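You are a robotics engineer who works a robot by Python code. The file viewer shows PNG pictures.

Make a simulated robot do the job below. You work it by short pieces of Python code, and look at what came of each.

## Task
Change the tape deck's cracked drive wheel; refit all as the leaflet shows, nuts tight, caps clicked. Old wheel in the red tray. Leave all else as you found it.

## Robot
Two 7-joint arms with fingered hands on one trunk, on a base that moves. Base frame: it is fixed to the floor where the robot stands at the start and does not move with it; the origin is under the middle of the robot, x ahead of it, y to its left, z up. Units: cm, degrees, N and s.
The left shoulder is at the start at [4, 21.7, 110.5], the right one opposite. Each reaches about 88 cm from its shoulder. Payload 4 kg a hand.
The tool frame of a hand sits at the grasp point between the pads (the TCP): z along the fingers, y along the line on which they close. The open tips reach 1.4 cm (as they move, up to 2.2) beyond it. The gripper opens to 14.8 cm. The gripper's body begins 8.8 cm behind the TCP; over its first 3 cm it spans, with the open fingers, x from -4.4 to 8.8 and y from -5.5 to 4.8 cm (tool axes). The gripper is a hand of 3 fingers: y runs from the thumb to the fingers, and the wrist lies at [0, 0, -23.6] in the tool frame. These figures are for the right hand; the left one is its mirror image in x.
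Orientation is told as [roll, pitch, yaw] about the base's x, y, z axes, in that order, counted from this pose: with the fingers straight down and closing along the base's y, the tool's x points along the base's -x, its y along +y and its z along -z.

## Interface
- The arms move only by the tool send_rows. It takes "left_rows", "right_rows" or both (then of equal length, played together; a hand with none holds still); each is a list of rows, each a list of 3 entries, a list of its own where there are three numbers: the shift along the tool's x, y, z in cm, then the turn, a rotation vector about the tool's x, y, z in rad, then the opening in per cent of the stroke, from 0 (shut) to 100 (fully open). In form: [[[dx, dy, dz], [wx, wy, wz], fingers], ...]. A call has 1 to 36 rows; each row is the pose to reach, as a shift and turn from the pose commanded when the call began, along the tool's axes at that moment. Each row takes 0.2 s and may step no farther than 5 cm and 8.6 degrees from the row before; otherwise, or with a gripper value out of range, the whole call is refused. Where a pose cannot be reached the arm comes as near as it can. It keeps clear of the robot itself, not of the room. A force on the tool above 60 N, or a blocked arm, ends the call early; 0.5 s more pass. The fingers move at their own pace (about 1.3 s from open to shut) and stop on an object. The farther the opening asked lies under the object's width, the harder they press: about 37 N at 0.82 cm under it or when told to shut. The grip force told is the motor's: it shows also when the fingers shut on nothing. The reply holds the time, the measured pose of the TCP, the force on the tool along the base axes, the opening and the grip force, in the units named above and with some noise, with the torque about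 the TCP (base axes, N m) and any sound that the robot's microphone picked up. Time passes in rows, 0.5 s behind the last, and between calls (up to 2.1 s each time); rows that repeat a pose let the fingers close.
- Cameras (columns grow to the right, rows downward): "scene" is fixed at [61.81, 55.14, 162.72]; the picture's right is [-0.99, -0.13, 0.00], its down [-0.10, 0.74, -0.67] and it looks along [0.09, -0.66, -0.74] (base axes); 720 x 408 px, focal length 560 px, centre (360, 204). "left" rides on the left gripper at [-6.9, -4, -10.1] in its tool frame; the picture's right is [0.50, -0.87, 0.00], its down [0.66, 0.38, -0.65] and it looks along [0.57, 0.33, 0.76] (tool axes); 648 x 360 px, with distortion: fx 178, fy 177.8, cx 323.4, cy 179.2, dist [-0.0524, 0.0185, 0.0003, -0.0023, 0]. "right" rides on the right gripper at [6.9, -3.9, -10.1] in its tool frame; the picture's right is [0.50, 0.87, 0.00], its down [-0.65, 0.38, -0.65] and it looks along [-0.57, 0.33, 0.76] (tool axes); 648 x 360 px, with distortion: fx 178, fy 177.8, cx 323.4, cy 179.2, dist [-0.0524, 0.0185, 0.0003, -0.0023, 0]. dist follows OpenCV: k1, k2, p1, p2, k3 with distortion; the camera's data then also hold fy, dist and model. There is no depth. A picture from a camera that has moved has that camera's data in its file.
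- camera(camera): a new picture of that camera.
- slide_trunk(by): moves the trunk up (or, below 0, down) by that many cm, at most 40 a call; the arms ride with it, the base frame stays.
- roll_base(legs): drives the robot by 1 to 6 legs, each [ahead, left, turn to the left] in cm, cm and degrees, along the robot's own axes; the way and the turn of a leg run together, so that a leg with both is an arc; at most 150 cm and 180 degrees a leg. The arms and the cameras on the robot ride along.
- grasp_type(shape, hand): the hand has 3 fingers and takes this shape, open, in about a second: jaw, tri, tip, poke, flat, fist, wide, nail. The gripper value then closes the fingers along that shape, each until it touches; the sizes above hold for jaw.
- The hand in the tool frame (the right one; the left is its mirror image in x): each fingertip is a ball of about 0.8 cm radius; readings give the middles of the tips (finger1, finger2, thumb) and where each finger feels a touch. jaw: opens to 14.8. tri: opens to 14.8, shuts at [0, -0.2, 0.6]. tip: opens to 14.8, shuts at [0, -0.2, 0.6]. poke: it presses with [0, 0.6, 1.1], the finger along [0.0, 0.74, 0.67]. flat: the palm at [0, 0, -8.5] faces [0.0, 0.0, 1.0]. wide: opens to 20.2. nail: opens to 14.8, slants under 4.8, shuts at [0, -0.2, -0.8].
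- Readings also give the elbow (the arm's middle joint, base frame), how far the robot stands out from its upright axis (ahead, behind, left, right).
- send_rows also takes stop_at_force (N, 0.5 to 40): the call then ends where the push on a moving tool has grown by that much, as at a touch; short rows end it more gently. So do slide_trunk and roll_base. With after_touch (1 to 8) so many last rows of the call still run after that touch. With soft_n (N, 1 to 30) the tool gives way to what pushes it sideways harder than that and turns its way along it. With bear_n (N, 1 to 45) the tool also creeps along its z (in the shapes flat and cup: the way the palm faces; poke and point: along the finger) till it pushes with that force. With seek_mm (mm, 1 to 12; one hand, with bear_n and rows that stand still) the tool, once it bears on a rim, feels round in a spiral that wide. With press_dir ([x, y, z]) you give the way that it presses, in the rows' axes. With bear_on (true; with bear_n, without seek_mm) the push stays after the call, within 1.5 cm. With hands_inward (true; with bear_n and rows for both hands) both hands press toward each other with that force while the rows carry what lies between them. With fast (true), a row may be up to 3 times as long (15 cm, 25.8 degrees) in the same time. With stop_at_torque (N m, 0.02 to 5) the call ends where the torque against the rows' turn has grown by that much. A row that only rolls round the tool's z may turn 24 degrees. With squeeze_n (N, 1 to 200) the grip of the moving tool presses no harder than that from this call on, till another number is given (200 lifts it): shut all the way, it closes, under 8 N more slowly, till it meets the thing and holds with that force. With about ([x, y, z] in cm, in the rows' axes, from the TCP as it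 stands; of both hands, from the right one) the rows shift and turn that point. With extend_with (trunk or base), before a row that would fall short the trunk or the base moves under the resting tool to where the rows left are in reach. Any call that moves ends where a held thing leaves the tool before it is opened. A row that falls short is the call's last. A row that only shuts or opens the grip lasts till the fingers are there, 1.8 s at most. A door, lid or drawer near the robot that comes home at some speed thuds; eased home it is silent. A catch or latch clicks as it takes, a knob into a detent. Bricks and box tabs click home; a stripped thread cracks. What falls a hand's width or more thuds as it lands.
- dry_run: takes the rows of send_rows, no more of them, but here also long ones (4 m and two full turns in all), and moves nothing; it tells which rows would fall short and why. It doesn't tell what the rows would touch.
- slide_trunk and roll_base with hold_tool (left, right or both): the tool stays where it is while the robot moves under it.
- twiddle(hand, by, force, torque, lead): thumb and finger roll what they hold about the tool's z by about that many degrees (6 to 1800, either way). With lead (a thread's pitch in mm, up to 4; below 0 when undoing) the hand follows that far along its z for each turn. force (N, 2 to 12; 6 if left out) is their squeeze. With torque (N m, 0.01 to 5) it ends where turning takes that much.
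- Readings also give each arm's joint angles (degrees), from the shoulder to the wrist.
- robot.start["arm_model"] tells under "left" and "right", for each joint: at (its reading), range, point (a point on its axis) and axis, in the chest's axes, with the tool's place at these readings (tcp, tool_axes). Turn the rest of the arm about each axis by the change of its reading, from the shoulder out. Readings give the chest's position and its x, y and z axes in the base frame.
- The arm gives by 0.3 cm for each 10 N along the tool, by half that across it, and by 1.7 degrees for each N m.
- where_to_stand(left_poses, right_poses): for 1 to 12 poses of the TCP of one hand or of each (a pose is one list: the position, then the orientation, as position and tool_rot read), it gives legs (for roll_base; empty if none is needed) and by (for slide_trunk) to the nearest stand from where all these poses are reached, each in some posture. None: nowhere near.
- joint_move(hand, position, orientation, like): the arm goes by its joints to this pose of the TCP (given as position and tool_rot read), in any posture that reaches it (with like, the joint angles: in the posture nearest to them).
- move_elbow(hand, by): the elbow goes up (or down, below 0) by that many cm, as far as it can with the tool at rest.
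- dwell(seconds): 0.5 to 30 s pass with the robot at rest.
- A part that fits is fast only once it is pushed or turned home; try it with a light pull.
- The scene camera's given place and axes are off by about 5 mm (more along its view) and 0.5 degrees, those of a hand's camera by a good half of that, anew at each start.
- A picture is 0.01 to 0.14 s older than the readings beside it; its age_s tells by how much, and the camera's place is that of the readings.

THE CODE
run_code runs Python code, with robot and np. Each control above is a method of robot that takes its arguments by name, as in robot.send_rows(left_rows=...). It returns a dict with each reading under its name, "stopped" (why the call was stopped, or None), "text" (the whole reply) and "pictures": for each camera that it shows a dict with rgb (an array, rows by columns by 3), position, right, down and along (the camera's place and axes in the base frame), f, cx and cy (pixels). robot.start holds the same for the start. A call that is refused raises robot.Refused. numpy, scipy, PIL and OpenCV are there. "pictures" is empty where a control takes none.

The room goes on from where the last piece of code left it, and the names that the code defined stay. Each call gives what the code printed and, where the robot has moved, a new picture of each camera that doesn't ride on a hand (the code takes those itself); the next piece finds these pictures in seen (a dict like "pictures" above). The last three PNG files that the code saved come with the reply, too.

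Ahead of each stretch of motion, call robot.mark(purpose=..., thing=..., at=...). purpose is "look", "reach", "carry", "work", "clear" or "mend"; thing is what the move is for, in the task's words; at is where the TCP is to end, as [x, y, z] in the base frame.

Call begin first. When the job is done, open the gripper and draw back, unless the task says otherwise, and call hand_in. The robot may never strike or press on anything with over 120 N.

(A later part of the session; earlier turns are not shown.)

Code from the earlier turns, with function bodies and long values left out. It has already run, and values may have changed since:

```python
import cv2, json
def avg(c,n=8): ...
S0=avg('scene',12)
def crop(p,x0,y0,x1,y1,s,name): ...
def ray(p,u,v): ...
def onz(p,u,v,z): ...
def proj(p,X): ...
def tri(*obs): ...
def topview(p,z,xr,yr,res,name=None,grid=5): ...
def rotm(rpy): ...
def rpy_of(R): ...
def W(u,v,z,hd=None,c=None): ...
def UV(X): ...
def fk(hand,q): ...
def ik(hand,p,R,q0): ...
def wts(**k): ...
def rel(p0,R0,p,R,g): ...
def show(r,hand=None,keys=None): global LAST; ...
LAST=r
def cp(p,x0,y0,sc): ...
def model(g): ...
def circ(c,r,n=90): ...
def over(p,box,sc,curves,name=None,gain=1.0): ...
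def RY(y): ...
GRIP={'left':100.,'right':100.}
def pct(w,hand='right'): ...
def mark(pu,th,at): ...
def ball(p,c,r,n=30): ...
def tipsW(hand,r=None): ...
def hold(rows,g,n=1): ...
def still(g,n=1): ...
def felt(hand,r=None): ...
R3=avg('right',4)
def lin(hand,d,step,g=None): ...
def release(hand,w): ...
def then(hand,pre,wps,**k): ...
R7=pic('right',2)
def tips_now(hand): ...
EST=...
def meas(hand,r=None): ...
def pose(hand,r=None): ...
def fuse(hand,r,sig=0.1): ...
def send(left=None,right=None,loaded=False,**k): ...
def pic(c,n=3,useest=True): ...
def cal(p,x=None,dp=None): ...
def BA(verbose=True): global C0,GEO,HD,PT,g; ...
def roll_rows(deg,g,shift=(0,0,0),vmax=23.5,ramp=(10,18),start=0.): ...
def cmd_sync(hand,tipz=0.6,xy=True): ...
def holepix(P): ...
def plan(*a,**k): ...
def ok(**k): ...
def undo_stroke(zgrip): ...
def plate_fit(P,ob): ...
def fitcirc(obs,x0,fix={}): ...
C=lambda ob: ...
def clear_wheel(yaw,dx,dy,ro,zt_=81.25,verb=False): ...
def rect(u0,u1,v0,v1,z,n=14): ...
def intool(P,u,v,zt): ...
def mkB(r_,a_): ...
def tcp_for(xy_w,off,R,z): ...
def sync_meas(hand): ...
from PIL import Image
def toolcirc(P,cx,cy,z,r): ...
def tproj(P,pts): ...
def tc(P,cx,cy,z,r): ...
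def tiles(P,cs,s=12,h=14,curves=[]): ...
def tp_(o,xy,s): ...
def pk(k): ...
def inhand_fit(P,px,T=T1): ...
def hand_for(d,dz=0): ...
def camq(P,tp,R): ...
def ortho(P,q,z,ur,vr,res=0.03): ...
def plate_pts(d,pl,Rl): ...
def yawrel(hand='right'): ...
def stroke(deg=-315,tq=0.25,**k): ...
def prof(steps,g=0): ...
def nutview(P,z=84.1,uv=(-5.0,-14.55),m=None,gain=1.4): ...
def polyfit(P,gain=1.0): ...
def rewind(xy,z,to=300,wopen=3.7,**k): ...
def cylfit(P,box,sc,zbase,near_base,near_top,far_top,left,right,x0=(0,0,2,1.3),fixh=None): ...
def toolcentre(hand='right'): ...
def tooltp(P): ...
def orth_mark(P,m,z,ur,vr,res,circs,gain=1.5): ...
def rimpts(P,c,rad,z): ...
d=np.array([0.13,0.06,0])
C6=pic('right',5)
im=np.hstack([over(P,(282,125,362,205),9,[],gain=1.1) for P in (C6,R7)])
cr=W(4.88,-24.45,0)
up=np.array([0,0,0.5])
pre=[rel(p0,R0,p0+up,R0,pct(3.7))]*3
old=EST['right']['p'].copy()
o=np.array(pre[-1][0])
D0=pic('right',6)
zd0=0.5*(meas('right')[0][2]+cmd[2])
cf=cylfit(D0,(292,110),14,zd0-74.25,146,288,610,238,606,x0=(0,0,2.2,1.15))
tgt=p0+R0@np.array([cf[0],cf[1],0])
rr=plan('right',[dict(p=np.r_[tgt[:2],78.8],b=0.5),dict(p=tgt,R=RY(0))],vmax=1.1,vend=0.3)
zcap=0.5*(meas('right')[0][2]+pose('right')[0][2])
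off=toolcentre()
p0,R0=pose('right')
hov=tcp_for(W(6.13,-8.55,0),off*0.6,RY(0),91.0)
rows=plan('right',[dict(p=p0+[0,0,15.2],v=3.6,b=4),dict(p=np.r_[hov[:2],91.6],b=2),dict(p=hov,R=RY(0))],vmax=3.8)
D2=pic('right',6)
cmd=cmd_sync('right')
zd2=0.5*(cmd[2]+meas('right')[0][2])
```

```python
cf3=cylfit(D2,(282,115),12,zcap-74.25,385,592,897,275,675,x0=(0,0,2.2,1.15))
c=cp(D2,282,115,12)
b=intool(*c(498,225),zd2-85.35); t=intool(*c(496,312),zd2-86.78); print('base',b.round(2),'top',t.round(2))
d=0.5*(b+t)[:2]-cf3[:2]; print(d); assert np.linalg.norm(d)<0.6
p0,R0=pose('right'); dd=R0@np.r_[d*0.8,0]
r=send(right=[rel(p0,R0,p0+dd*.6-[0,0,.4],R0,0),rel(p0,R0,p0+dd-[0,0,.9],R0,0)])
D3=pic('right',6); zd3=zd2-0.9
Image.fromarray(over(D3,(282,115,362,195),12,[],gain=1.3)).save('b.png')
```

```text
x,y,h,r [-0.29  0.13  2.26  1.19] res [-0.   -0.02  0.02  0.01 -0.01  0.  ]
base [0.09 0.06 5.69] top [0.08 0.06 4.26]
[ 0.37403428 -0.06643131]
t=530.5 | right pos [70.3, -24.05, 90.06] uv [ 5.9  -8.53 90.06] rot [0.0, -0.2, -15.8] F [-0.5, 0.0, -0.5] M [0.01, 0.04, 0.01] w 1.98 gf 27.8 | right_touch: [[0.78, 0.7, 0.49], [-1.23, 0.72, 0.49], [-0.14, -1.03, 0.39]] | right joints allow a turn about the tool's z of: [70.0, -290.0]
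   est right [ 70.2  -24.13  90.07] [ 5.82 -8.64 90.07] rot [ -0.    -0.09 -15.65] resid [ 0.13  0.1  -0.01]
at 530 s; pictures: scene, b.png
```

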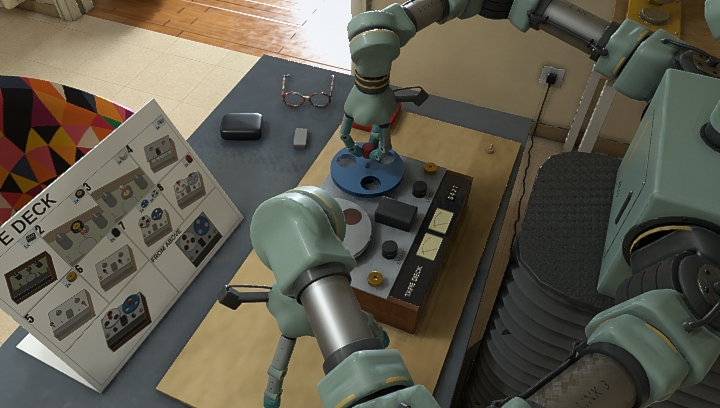

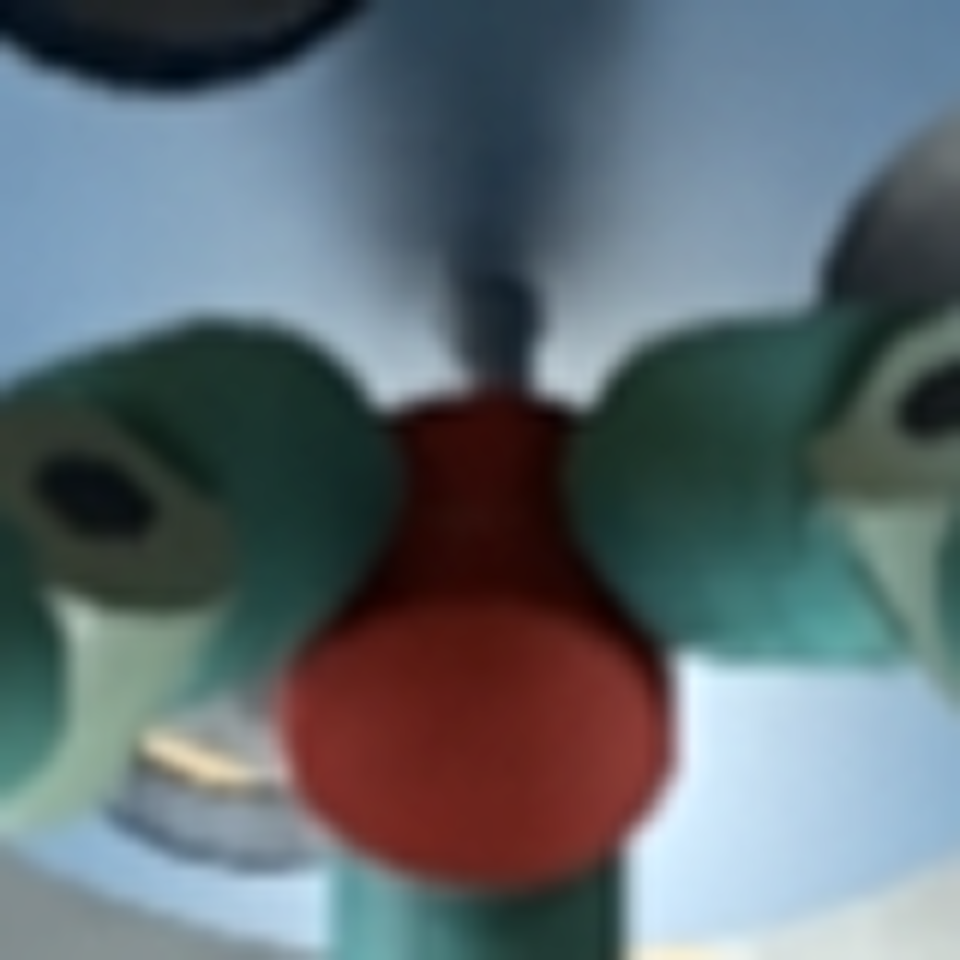

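```python
c=cp(D3,282,115,12)
b=intool(*c(497,318),90.07-85.35); print(b.round(2))
d=b[:2]-(cf3[:2]+np.array([0.04,0.04])); print(d); d=np.clip(d,-.12,.12)*0.7
p0,R0=pose('right'); dd=R0@np.r_[d,0]
mark('work','second red cap',np.r_[(p0+dd)[:2],86.8])
rows=[rel(p0,R0,np.r_[(p0+dd)[:2],z],R0,0) for z in (89.6,89.1,88.75,88.45,88.2,87.95,87.7,87.45,87.2,86.95,86.75,86.55,86.4)]
r=send(right=rows,stop_at_force=14,squeeze_n=32); X=felt('right')
D4=pic('right',5)
im=np.hstack([over(P,(282,125,362,205),9,[],gain=1.3) for P in (D4,R3)]); Image.fromarray(im).save('a.png')
```

```text
[-0.19  0.21  4.72]
[0.0648719  0.04567129]
t=532.9 | STOPPED: stopped in row 10 (right hand): the force on the tool changed by as much as was asked; the commanded pose now lies on the row's line, as far along as the tool got | right pos [70.21, -24.23, 88.14] uv [ 5.86 -8.73 88.14] rot [0.2, -0.4, -15.8] F [-0.3, 0.0, -0.5] M [0.01, -0.02, 0.01] w 1.98 gf 31.5 | right_touch: [[0.86, 0.57, 0.52], [-1.21, 0.74, 0.42], [-0.06, -0.99, 0.34]] | right joints allow a turn about the tool's z of: [70.0, -300.0] | stopped in row 10 (right hand): the force on the tool changed by as much as was asked; the commanded pose now lies on the row's line, as far along as the tool got
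   est right [ 70.17 -24.11  88.14] [ 5.79 -8.63 88.14] rot [  0.05  -0.17 -15.69] resid [ 0.05 -0.14  1.74]
tips [[1.31, 0.77, 0.37], [-1.41, 0.91, 0.5], [0.03, -1.4, 0.35]] centre(tool) [-0.09  0.13] dia 1.47 world [ 70.33 -24.13  87.73] uv [ 5.95 -8.6  87.73]
at 533 s; pictures: scene, a.png
```

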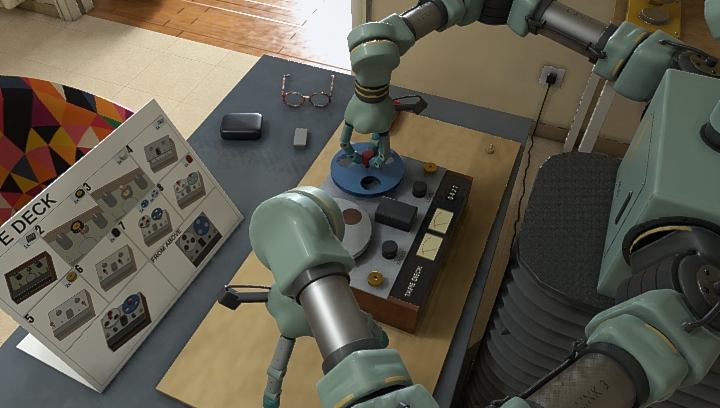

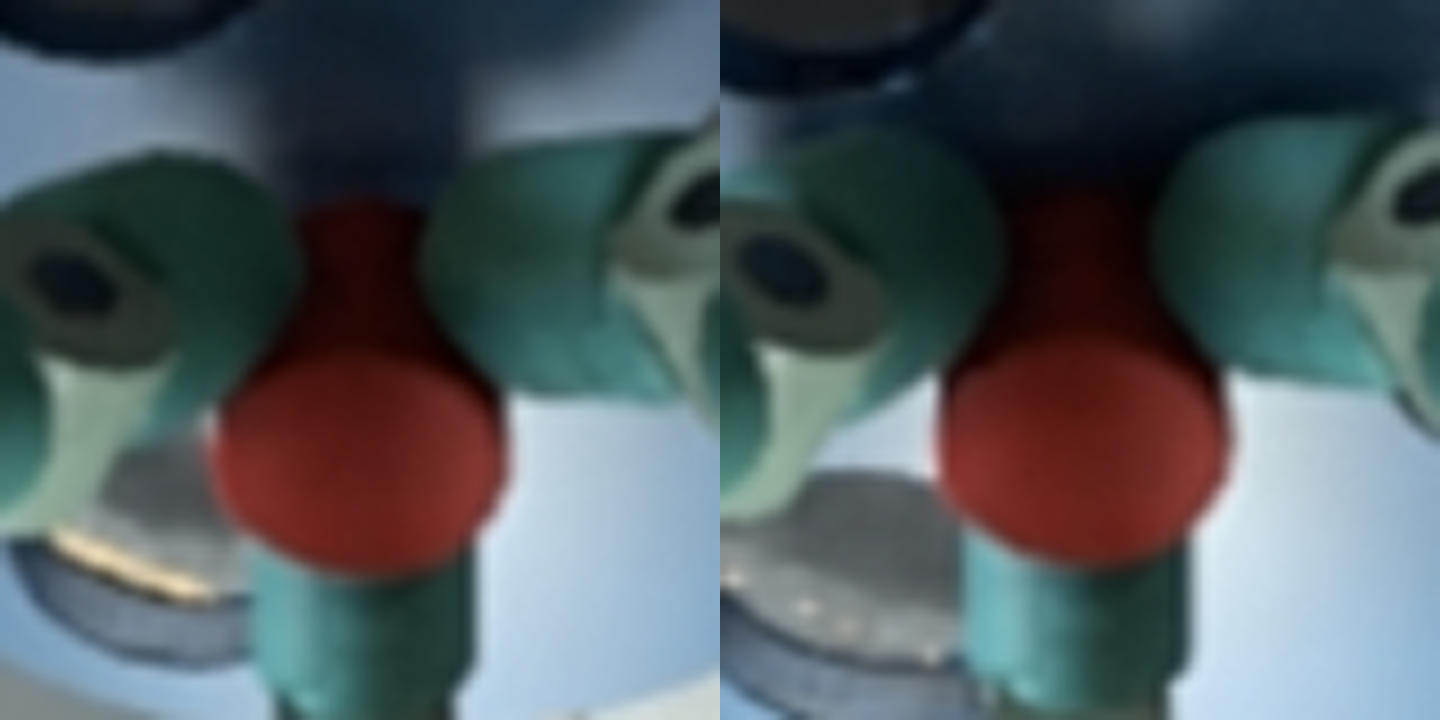

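```python
D4=pic('right',8)
m3=(np.r_[W(6.25,-8.44,0)[:2],91.05],RY(-0.2)); m4=(np.r_[W(5.86,-8.73,0)[:2],88.14],RY(-0.2))
a=orth_mark(D2,m3,85.35,(-1.5,13.5),(-16,-1),0.0215,[(6.14,-8.55,.4),(6.14,-8.55,7.3)],1.3)
b=orth_mark(D4,m4,85.35,(-1.5,13.5),(-16,-1),0.0215,[(6.14,-8.55,.4),(6.14,-8.55,7.3)],1.3)
Image.fromarray(np.hstack([a,b])).save('a.png')
cf4=cylfit(D4,(282,125),9,1.72,197,350,580,210,512,x0=(0,0,2.2,1.15))
print(UV(cmd_sync('right')))
```

```text
x,y,h,r [-0.24  0.14  2.22  1.2 ] res [ 0.   -0.04  0.04  0.03 -0.03  0.  ]
[ 5.84 -8.65 88.17]
at 533 s; pictures: scene, a.png
```

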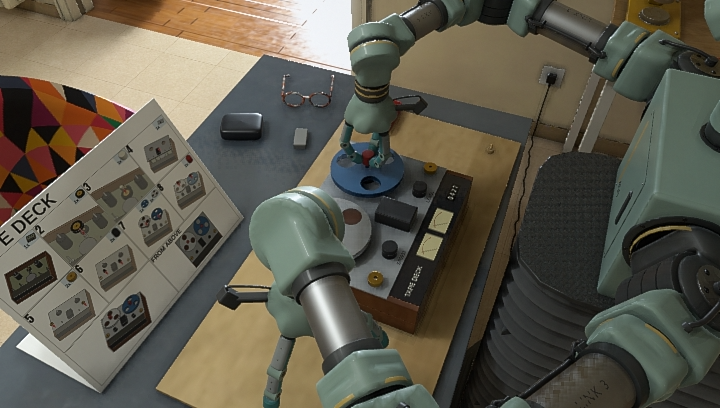

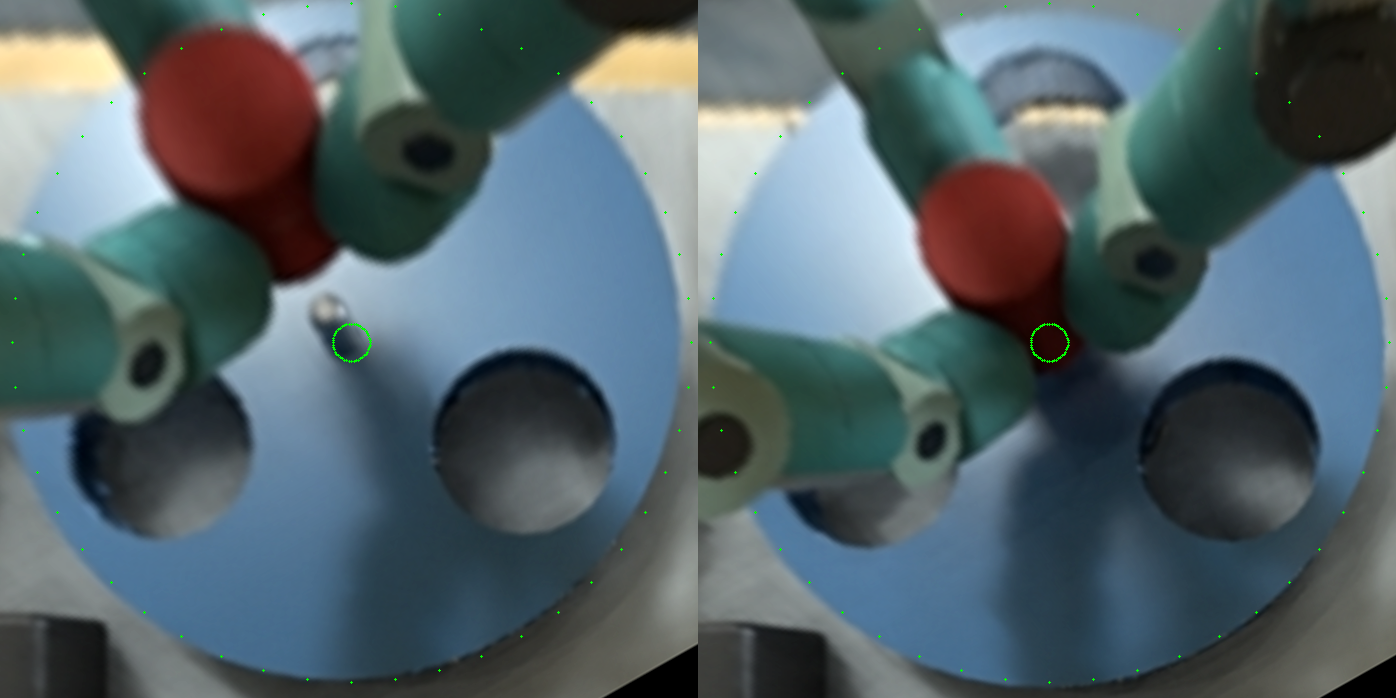

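```python
p0,R0=pose('right')
rows=[rel(p0,R0,np.r_[p0[:2],z],R0,0) for z in (88.05,87.85,87.65,87.45,87.25,87.05,86.85,86.68,86.52,86.38)]
r=send(right=rows,stop_at_force=15); X=felt('right')
D5=pic('right',5)
im=np.hstack([over(P,(282,125,362,205),9,[],gain=1.3) for P in (D5,R3)]); Image.fromarray(im).save('a.png')
```

```text
t=535.5 | right pos [70.33, -24.12, 86.81] uv [ 5.94 -8.59 86.81] rot [0.1, -0.3, -15.4] F [4.6, 0.4, 7.0] M [0.0, -0.07, -0.01] w 2.02 gf 32.1 | right_touch: [[0.81, 0.69, 0.34], [-1.17, 0.68, 0.52], [-0.07, -0.91, 0.32]] | right joints allow a turn about the tool's z of: [70.0, -300.0] | heard: snap
   est right [ 70.22 -24.15  86.4 ] [ 5.85 -8.65 86.4 ] rot [  0.05  -0.17 -15.69] resid [0.11 0.03 0.43]
tips [[1.18, 0.79, 0.4], [-1.41, 0.91, 0.5], [0.03, -1.4, 0.35]] centre(tool) [-0.15  0.09] dia 1.4 world [ 70.5  -24.07  86.39] uv [ 6.1  -8.5  86.39]
at 535 s; pictures: scene, a.png
```

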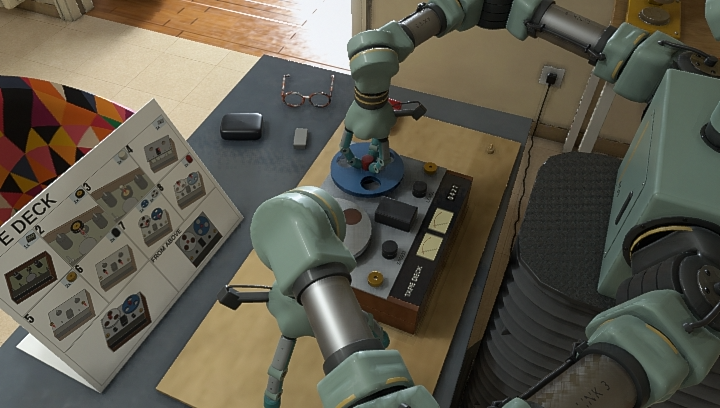

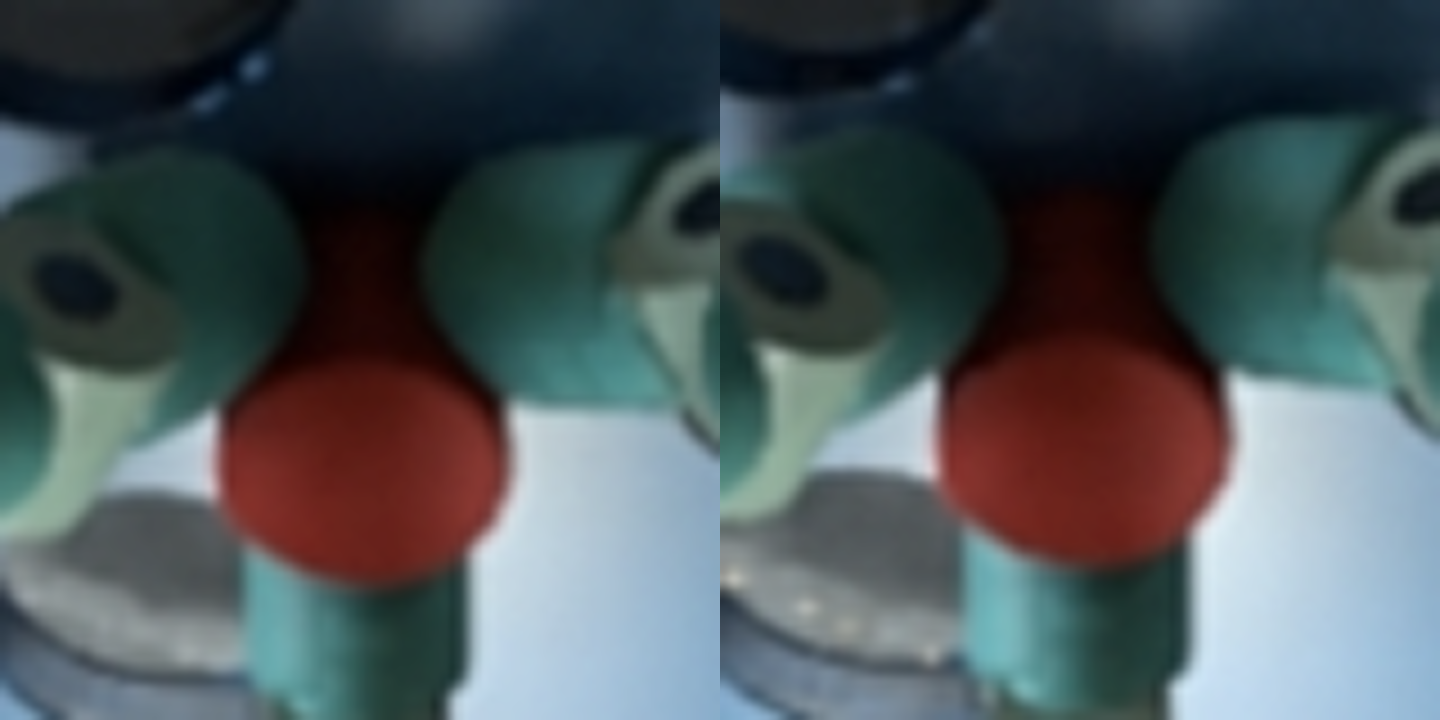

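```python
cmd_sync('right'); p0,R0=pose('right'); print(UV(p0))
up=np.array([0.08,0,0.45])
pre=[rel(p0,R0,p0+up,R0,pct(3.7))]*3
endR=W(-16,-30,98)
old=EST['right']['p'].copy(); EST['right']['p']=p0+up
rr=then('right',pre,[dict(p=np.r_[p0[:2],93],v=3.0,b=2.5),dict(p=endR,g=100.)],vend=0.6)
EST['right']['p']=old
o=np.array(pre[-1][0]); rr=pre+[[[float(x) for x in np.array(r_[0])+o],r_[1],r_[2]] for r_ in rr[3:]]
ll=plan('left',[dict(p=W(-20,32,98))],vmax=2.5,vend=0.5)
ll=still(GRIP['left'],len(rr)-len(ll))+ll
print(len(rr),np.array([UV(p0+R0@np.array(r_[0])) for r_ in rr]).round(1).tolist()); ok(left=ll,right=rr)
mark('clear','second red cap',endR)
r=send(left=ll,right=rr)
SF=pic('scene',8); RF=pic('right',5); LF=pic('left',5)
Image.fromarray(np.hstack([over(P,(250,80,530,350),2.6,[],gain=1.25) for P in (SF,S0)])).save('a.png')
Image.fromarray(np.vstack([over(P,(0,0,720,408),1.8,[]) for P in (SF,S0)])).save('b.png')
Image.fromarray(np.vstack([over(P,(0,0,648,360),2.0,[],gain=1.2) for P in (RF,LF)])).save('c.png')
```

```text
[ 5.84 -8.68 86.38]
15 [[5.9, -8.7, 86.8], [5.9, -8.7, 86.8], [5.9, -8.7, 86.8], [5.9, -8.7, 88.0], [5.9, -8.7, 90.4], [5.4, -9.1, 92.5], [4.0, -10.5, 93.4], [1.4, -13.0, 94.0], [-1.7, -16.0, 94.7], [-4.8, -19.1, 95.4], [-7.9, -22.1, 96.2], [-11.0, -25.1, 96.9], [-13.5, -27.6, 97.4], [-15.2, -29.2, 97.8], [-16.0, -30.0, 98.0]]
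t=539.8 | left pos [56.3, 21.94, 98.04] uv [-19.91  32.03  98.04] rot [-0.1, 0.1, 39.6] F [0.0, 0.0, -0.4] M [0.02, -0.01, 0.02] w 16.21 gf 0.0 | right pos [43.42, -38.86, 98.0] uv [-16.03 -30.    98.  ] rot [-0.2, 0.0, -15.4] F [-0.6, 1.1, 0.4] M [0.0, -0.01, -0.03] w 14.68 gf 0.0 | left joints allow a turn about the tool's z of: [160.0, -190.0] | right joints allow a turn about the tool's z of: [50.0, -290.0]
   est left [56.23 21.94 98.01] [-19.98  32.01  98.01] rot [-0.04  0.05 39.56] resid [0.1  0.   0.04]
   est right [ 43.44 -38.87  98.  ] [-16.01 -30.    98.  ] rot [-1.000e-02 -1.200e-01 -1.562e+01] resid [-0.03  0.01 -0.  ]
at 540 s; pictures: scene, a.png, b.png, c.png
```

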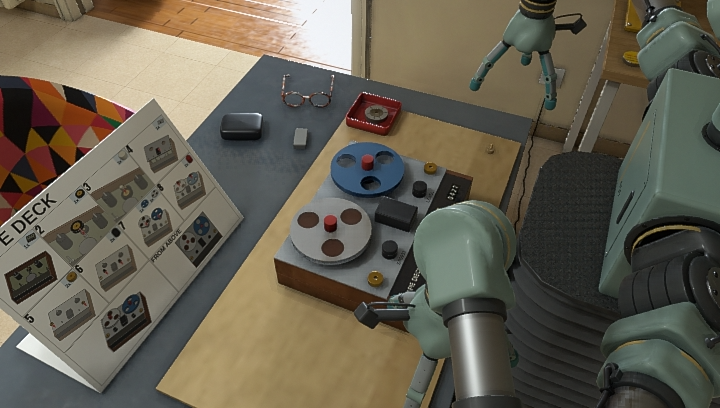

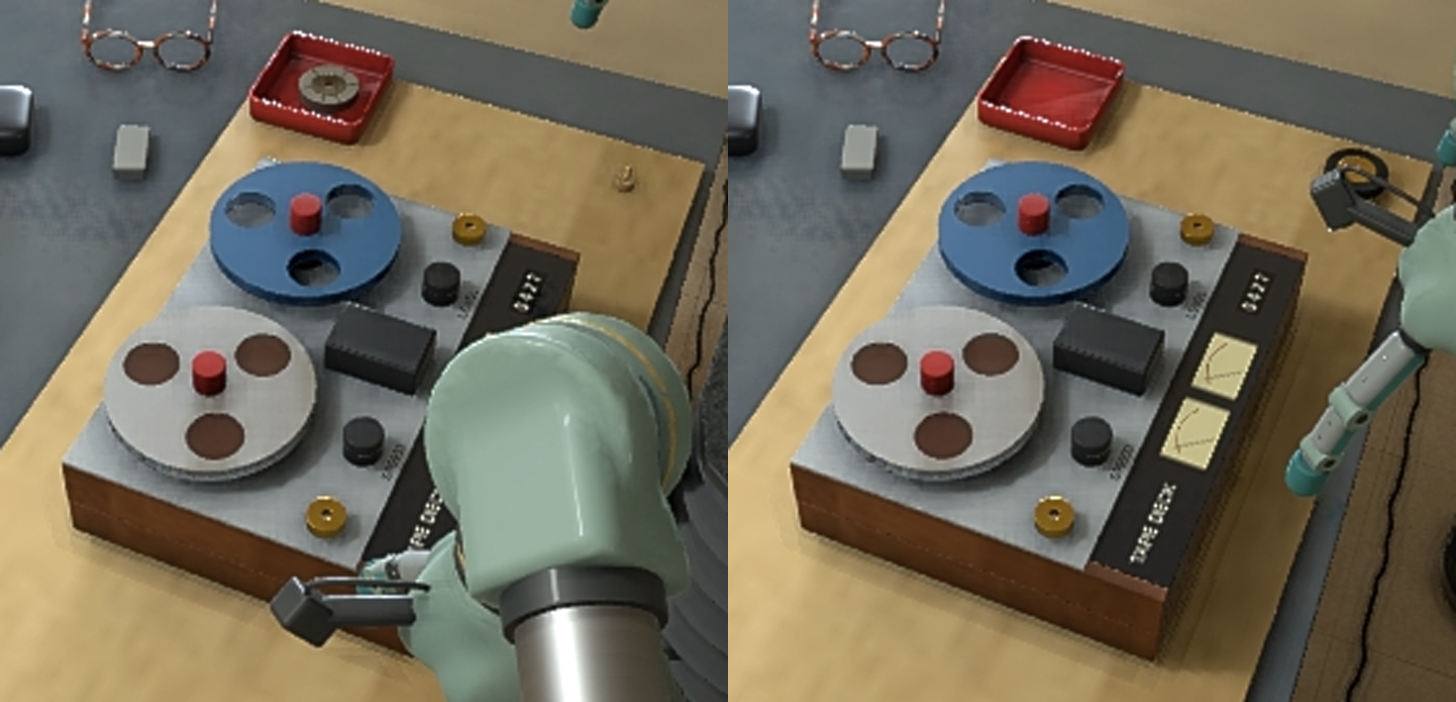

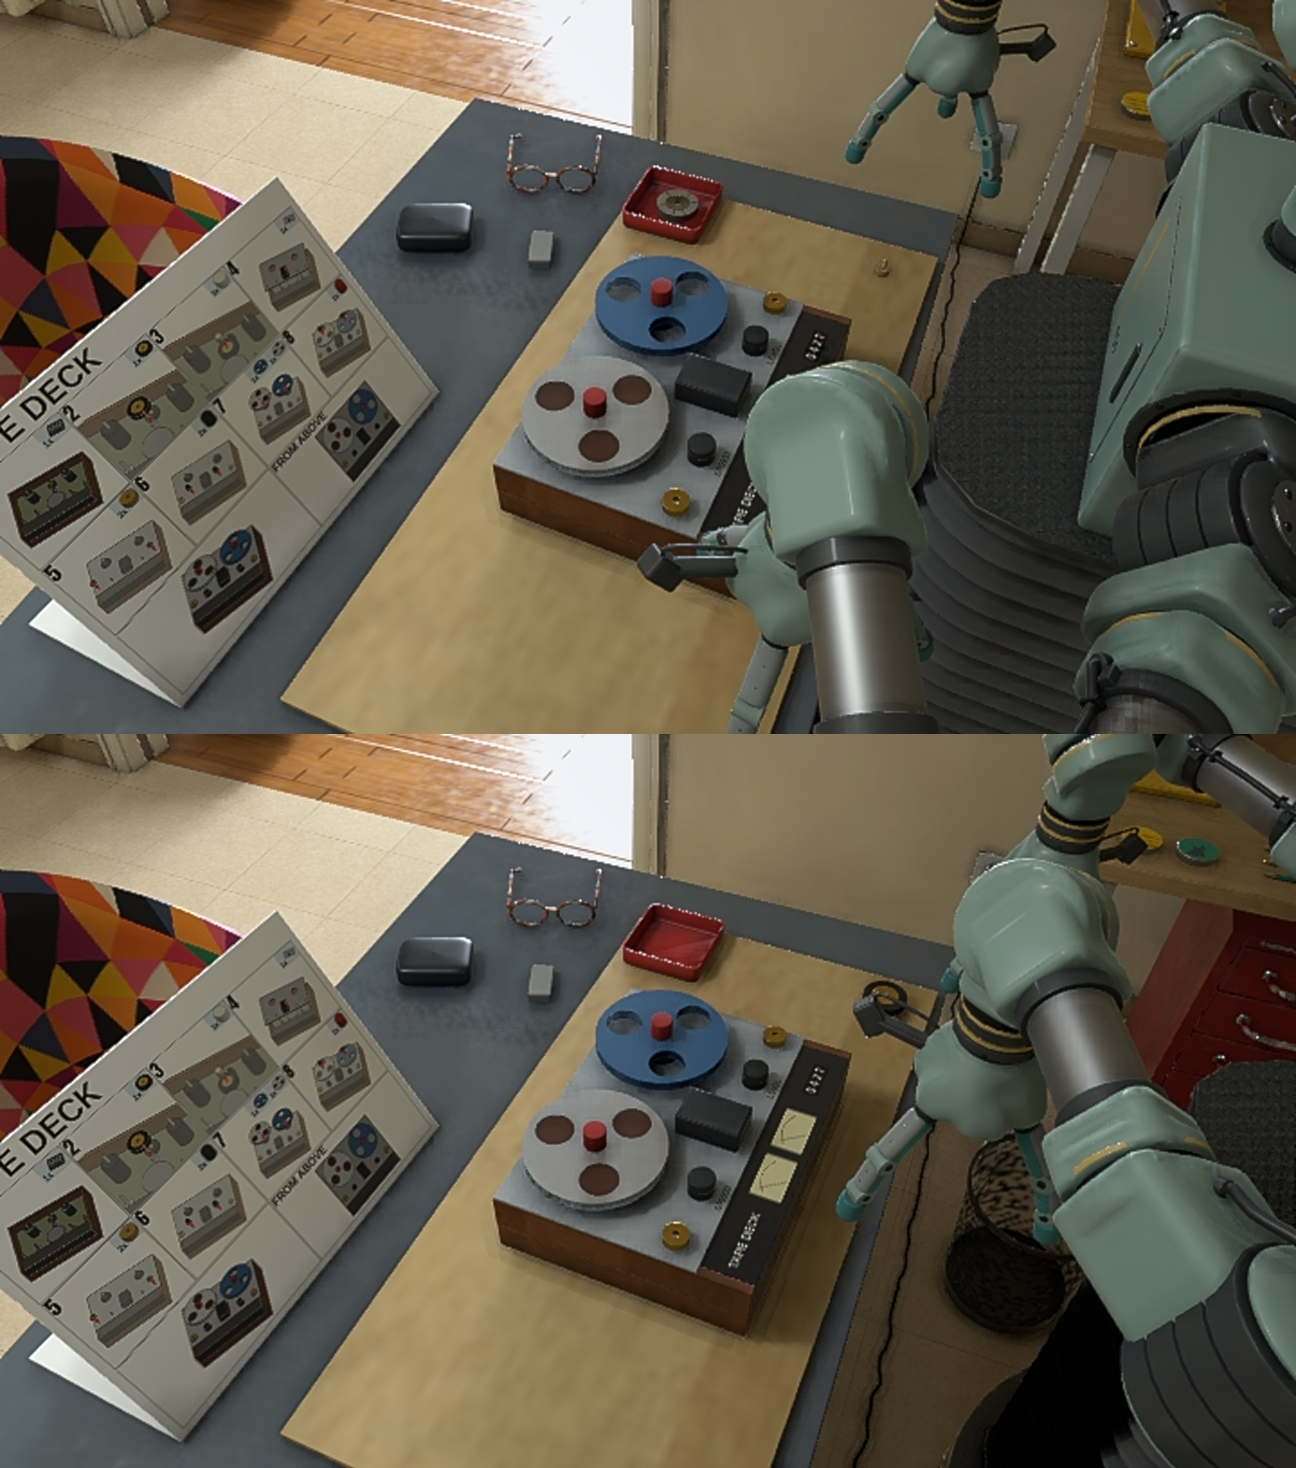

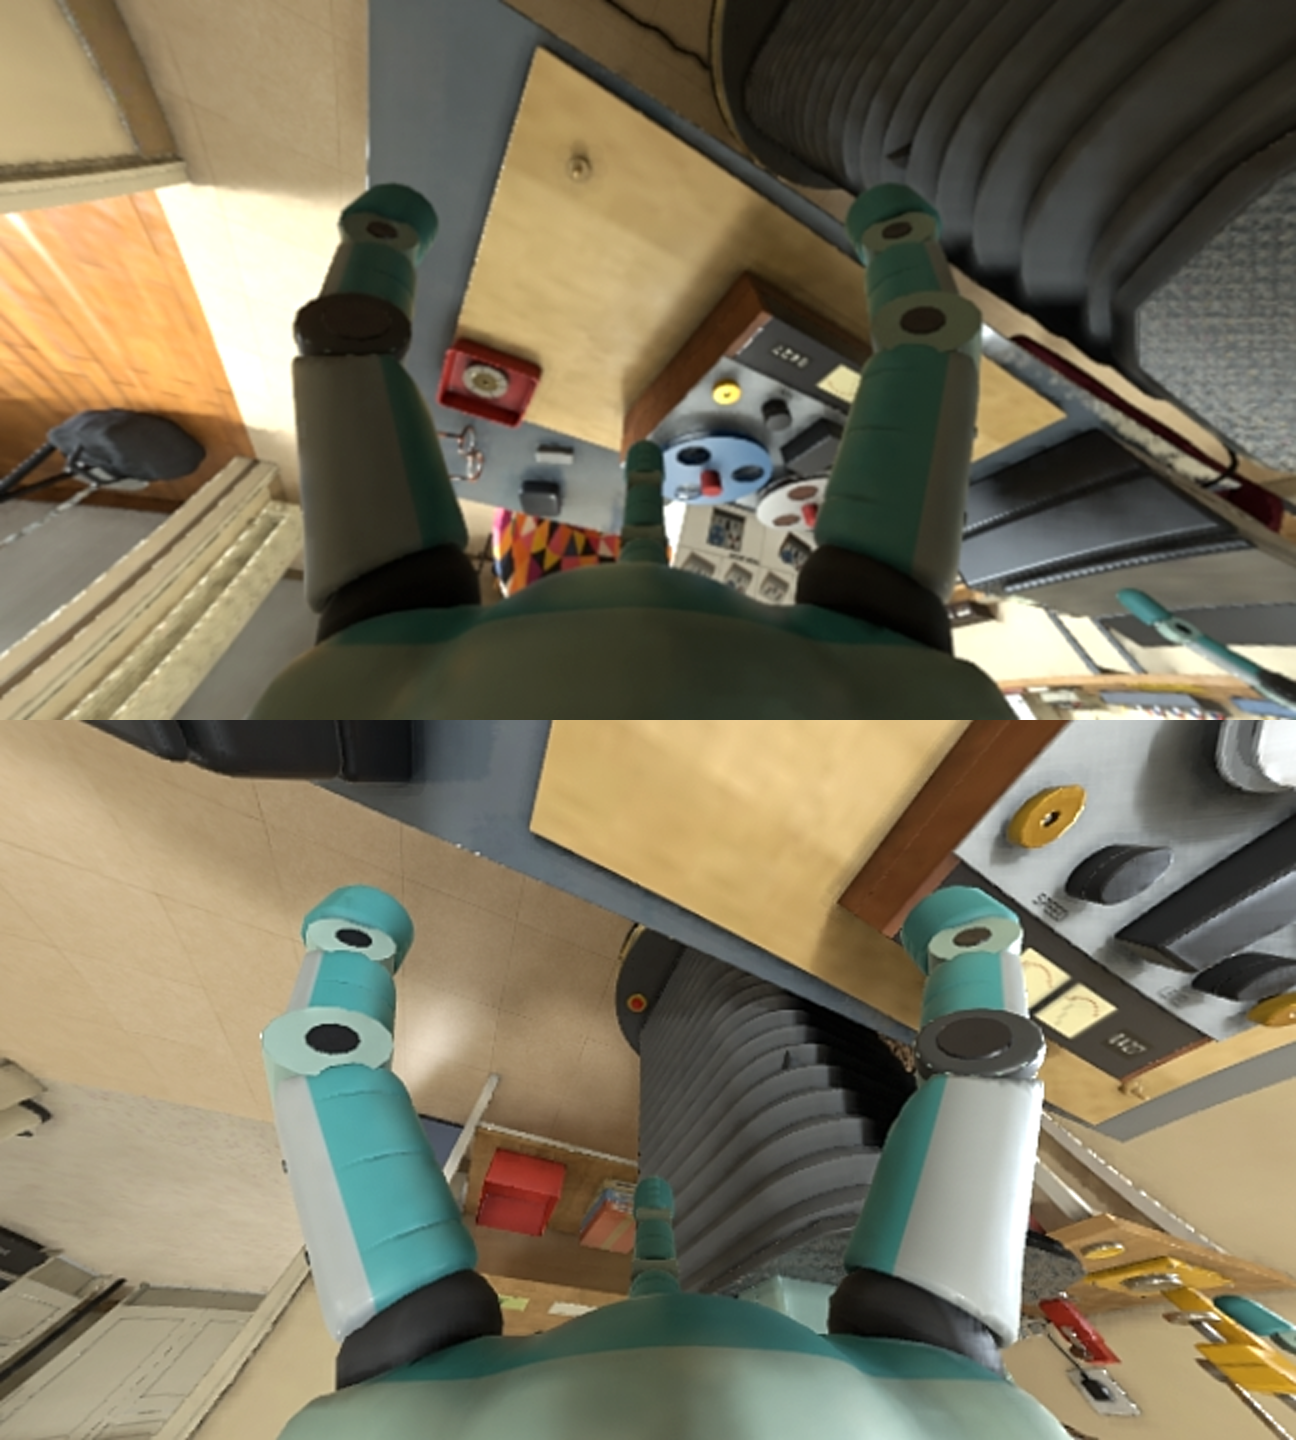

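```python
def gray(P): return cv2.GaussianBlur(P['rgb'].astype(np.float32).mean(2),(0,0),0.7)
A,B=gray(S0),gray(SF); qs=cal(SF)
def shift(X,h):
    x,y=np.round(proj(qs,X)[0]).astype(int); T=A[y-h:y+h+1,x-h:x+h+1]; I=B[y-h-5:y+h+6,x-h-5:x+h+6]
    R=cv2.matchTemplate(I,T,cv2.TM_CCOEFF_NORMED); j,i=np.unravel_index(R.argmax(),R.shape)
    f=lambda a,b,c:0.5*(a-c)/(a-2*b+c)
    i=min(max(i,1),9); j=min(max(j,1),9)
    return round(float(i-5+f(R[j,i-1],R[j,i],R[j,i+1])),2),round(float(j-5+f(R[j-1,i],R[j,i],R[j+1,i])),2),round(float(R.max()),2)
for n,X,h in [('capR',W(6.14,-8.55,86.8),7),('capL',W(6.14,8.55,86.8),8),('knobR',W(-5,-8,84.3),8),('knobL',W(-5,8,84.3),9),('nutR',W(-5,-14.6,83.8),7),('nutL',W(-5,14.6,83.8),8),('block',W(-3,0,85),16),('deck corner',W(13.4,16.8,82),10),('tray corner 1',W(19.5,-31,76),7),('tray corner 2',W(10.7,-31,76),7)]:
    print(n,shift(X,h))
Image.fromarray(np.hstack([over(P,(335,85,415,145),8,[],gain=1.25) for P in (SF,S0)])).save('a.png')
```

```text
capR (-0.14, 0.07, 1.0)
capL (-0.01, 0.01, 1.0)
knobR (0.08, -0.13, 1.0)
knobL (0.03, -0.11, 1.0)
nutR (-0.06, 0.04, 0.99)
nutL (-0.11, -0.1, 0.97)
block (-0.02, -0.05, 1.0)
deck corner (-0.01, 0.06, 1.0)
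tray corner 1 (-0.16, -1.75, 0.93)
tray corner 2 (-0.26, -1.93, 0.47)
at 540 s; pictures: a.png
```

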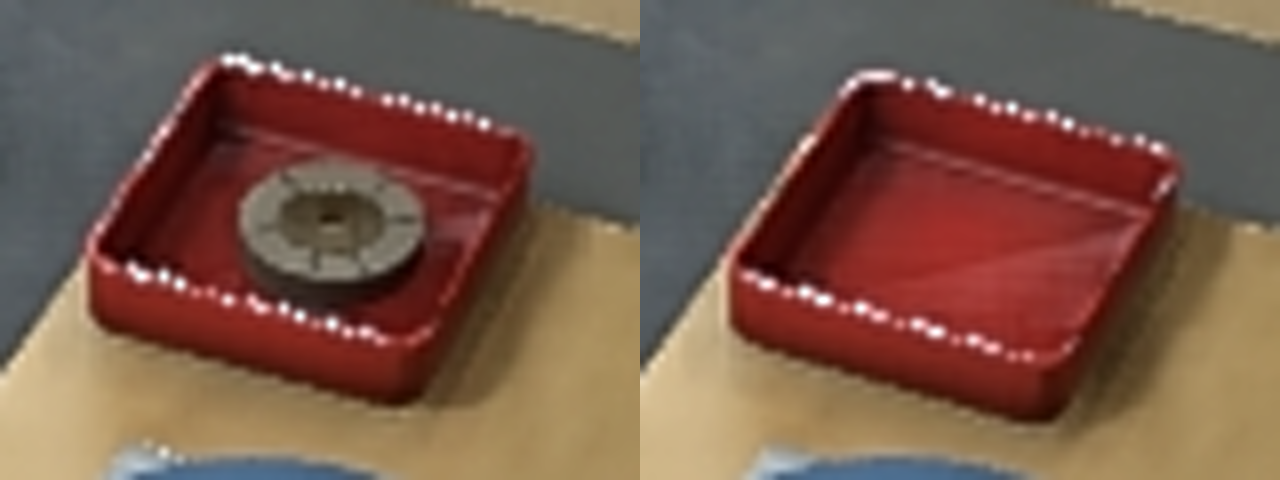

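Request:
hand_in()

```text
Handed in.
```

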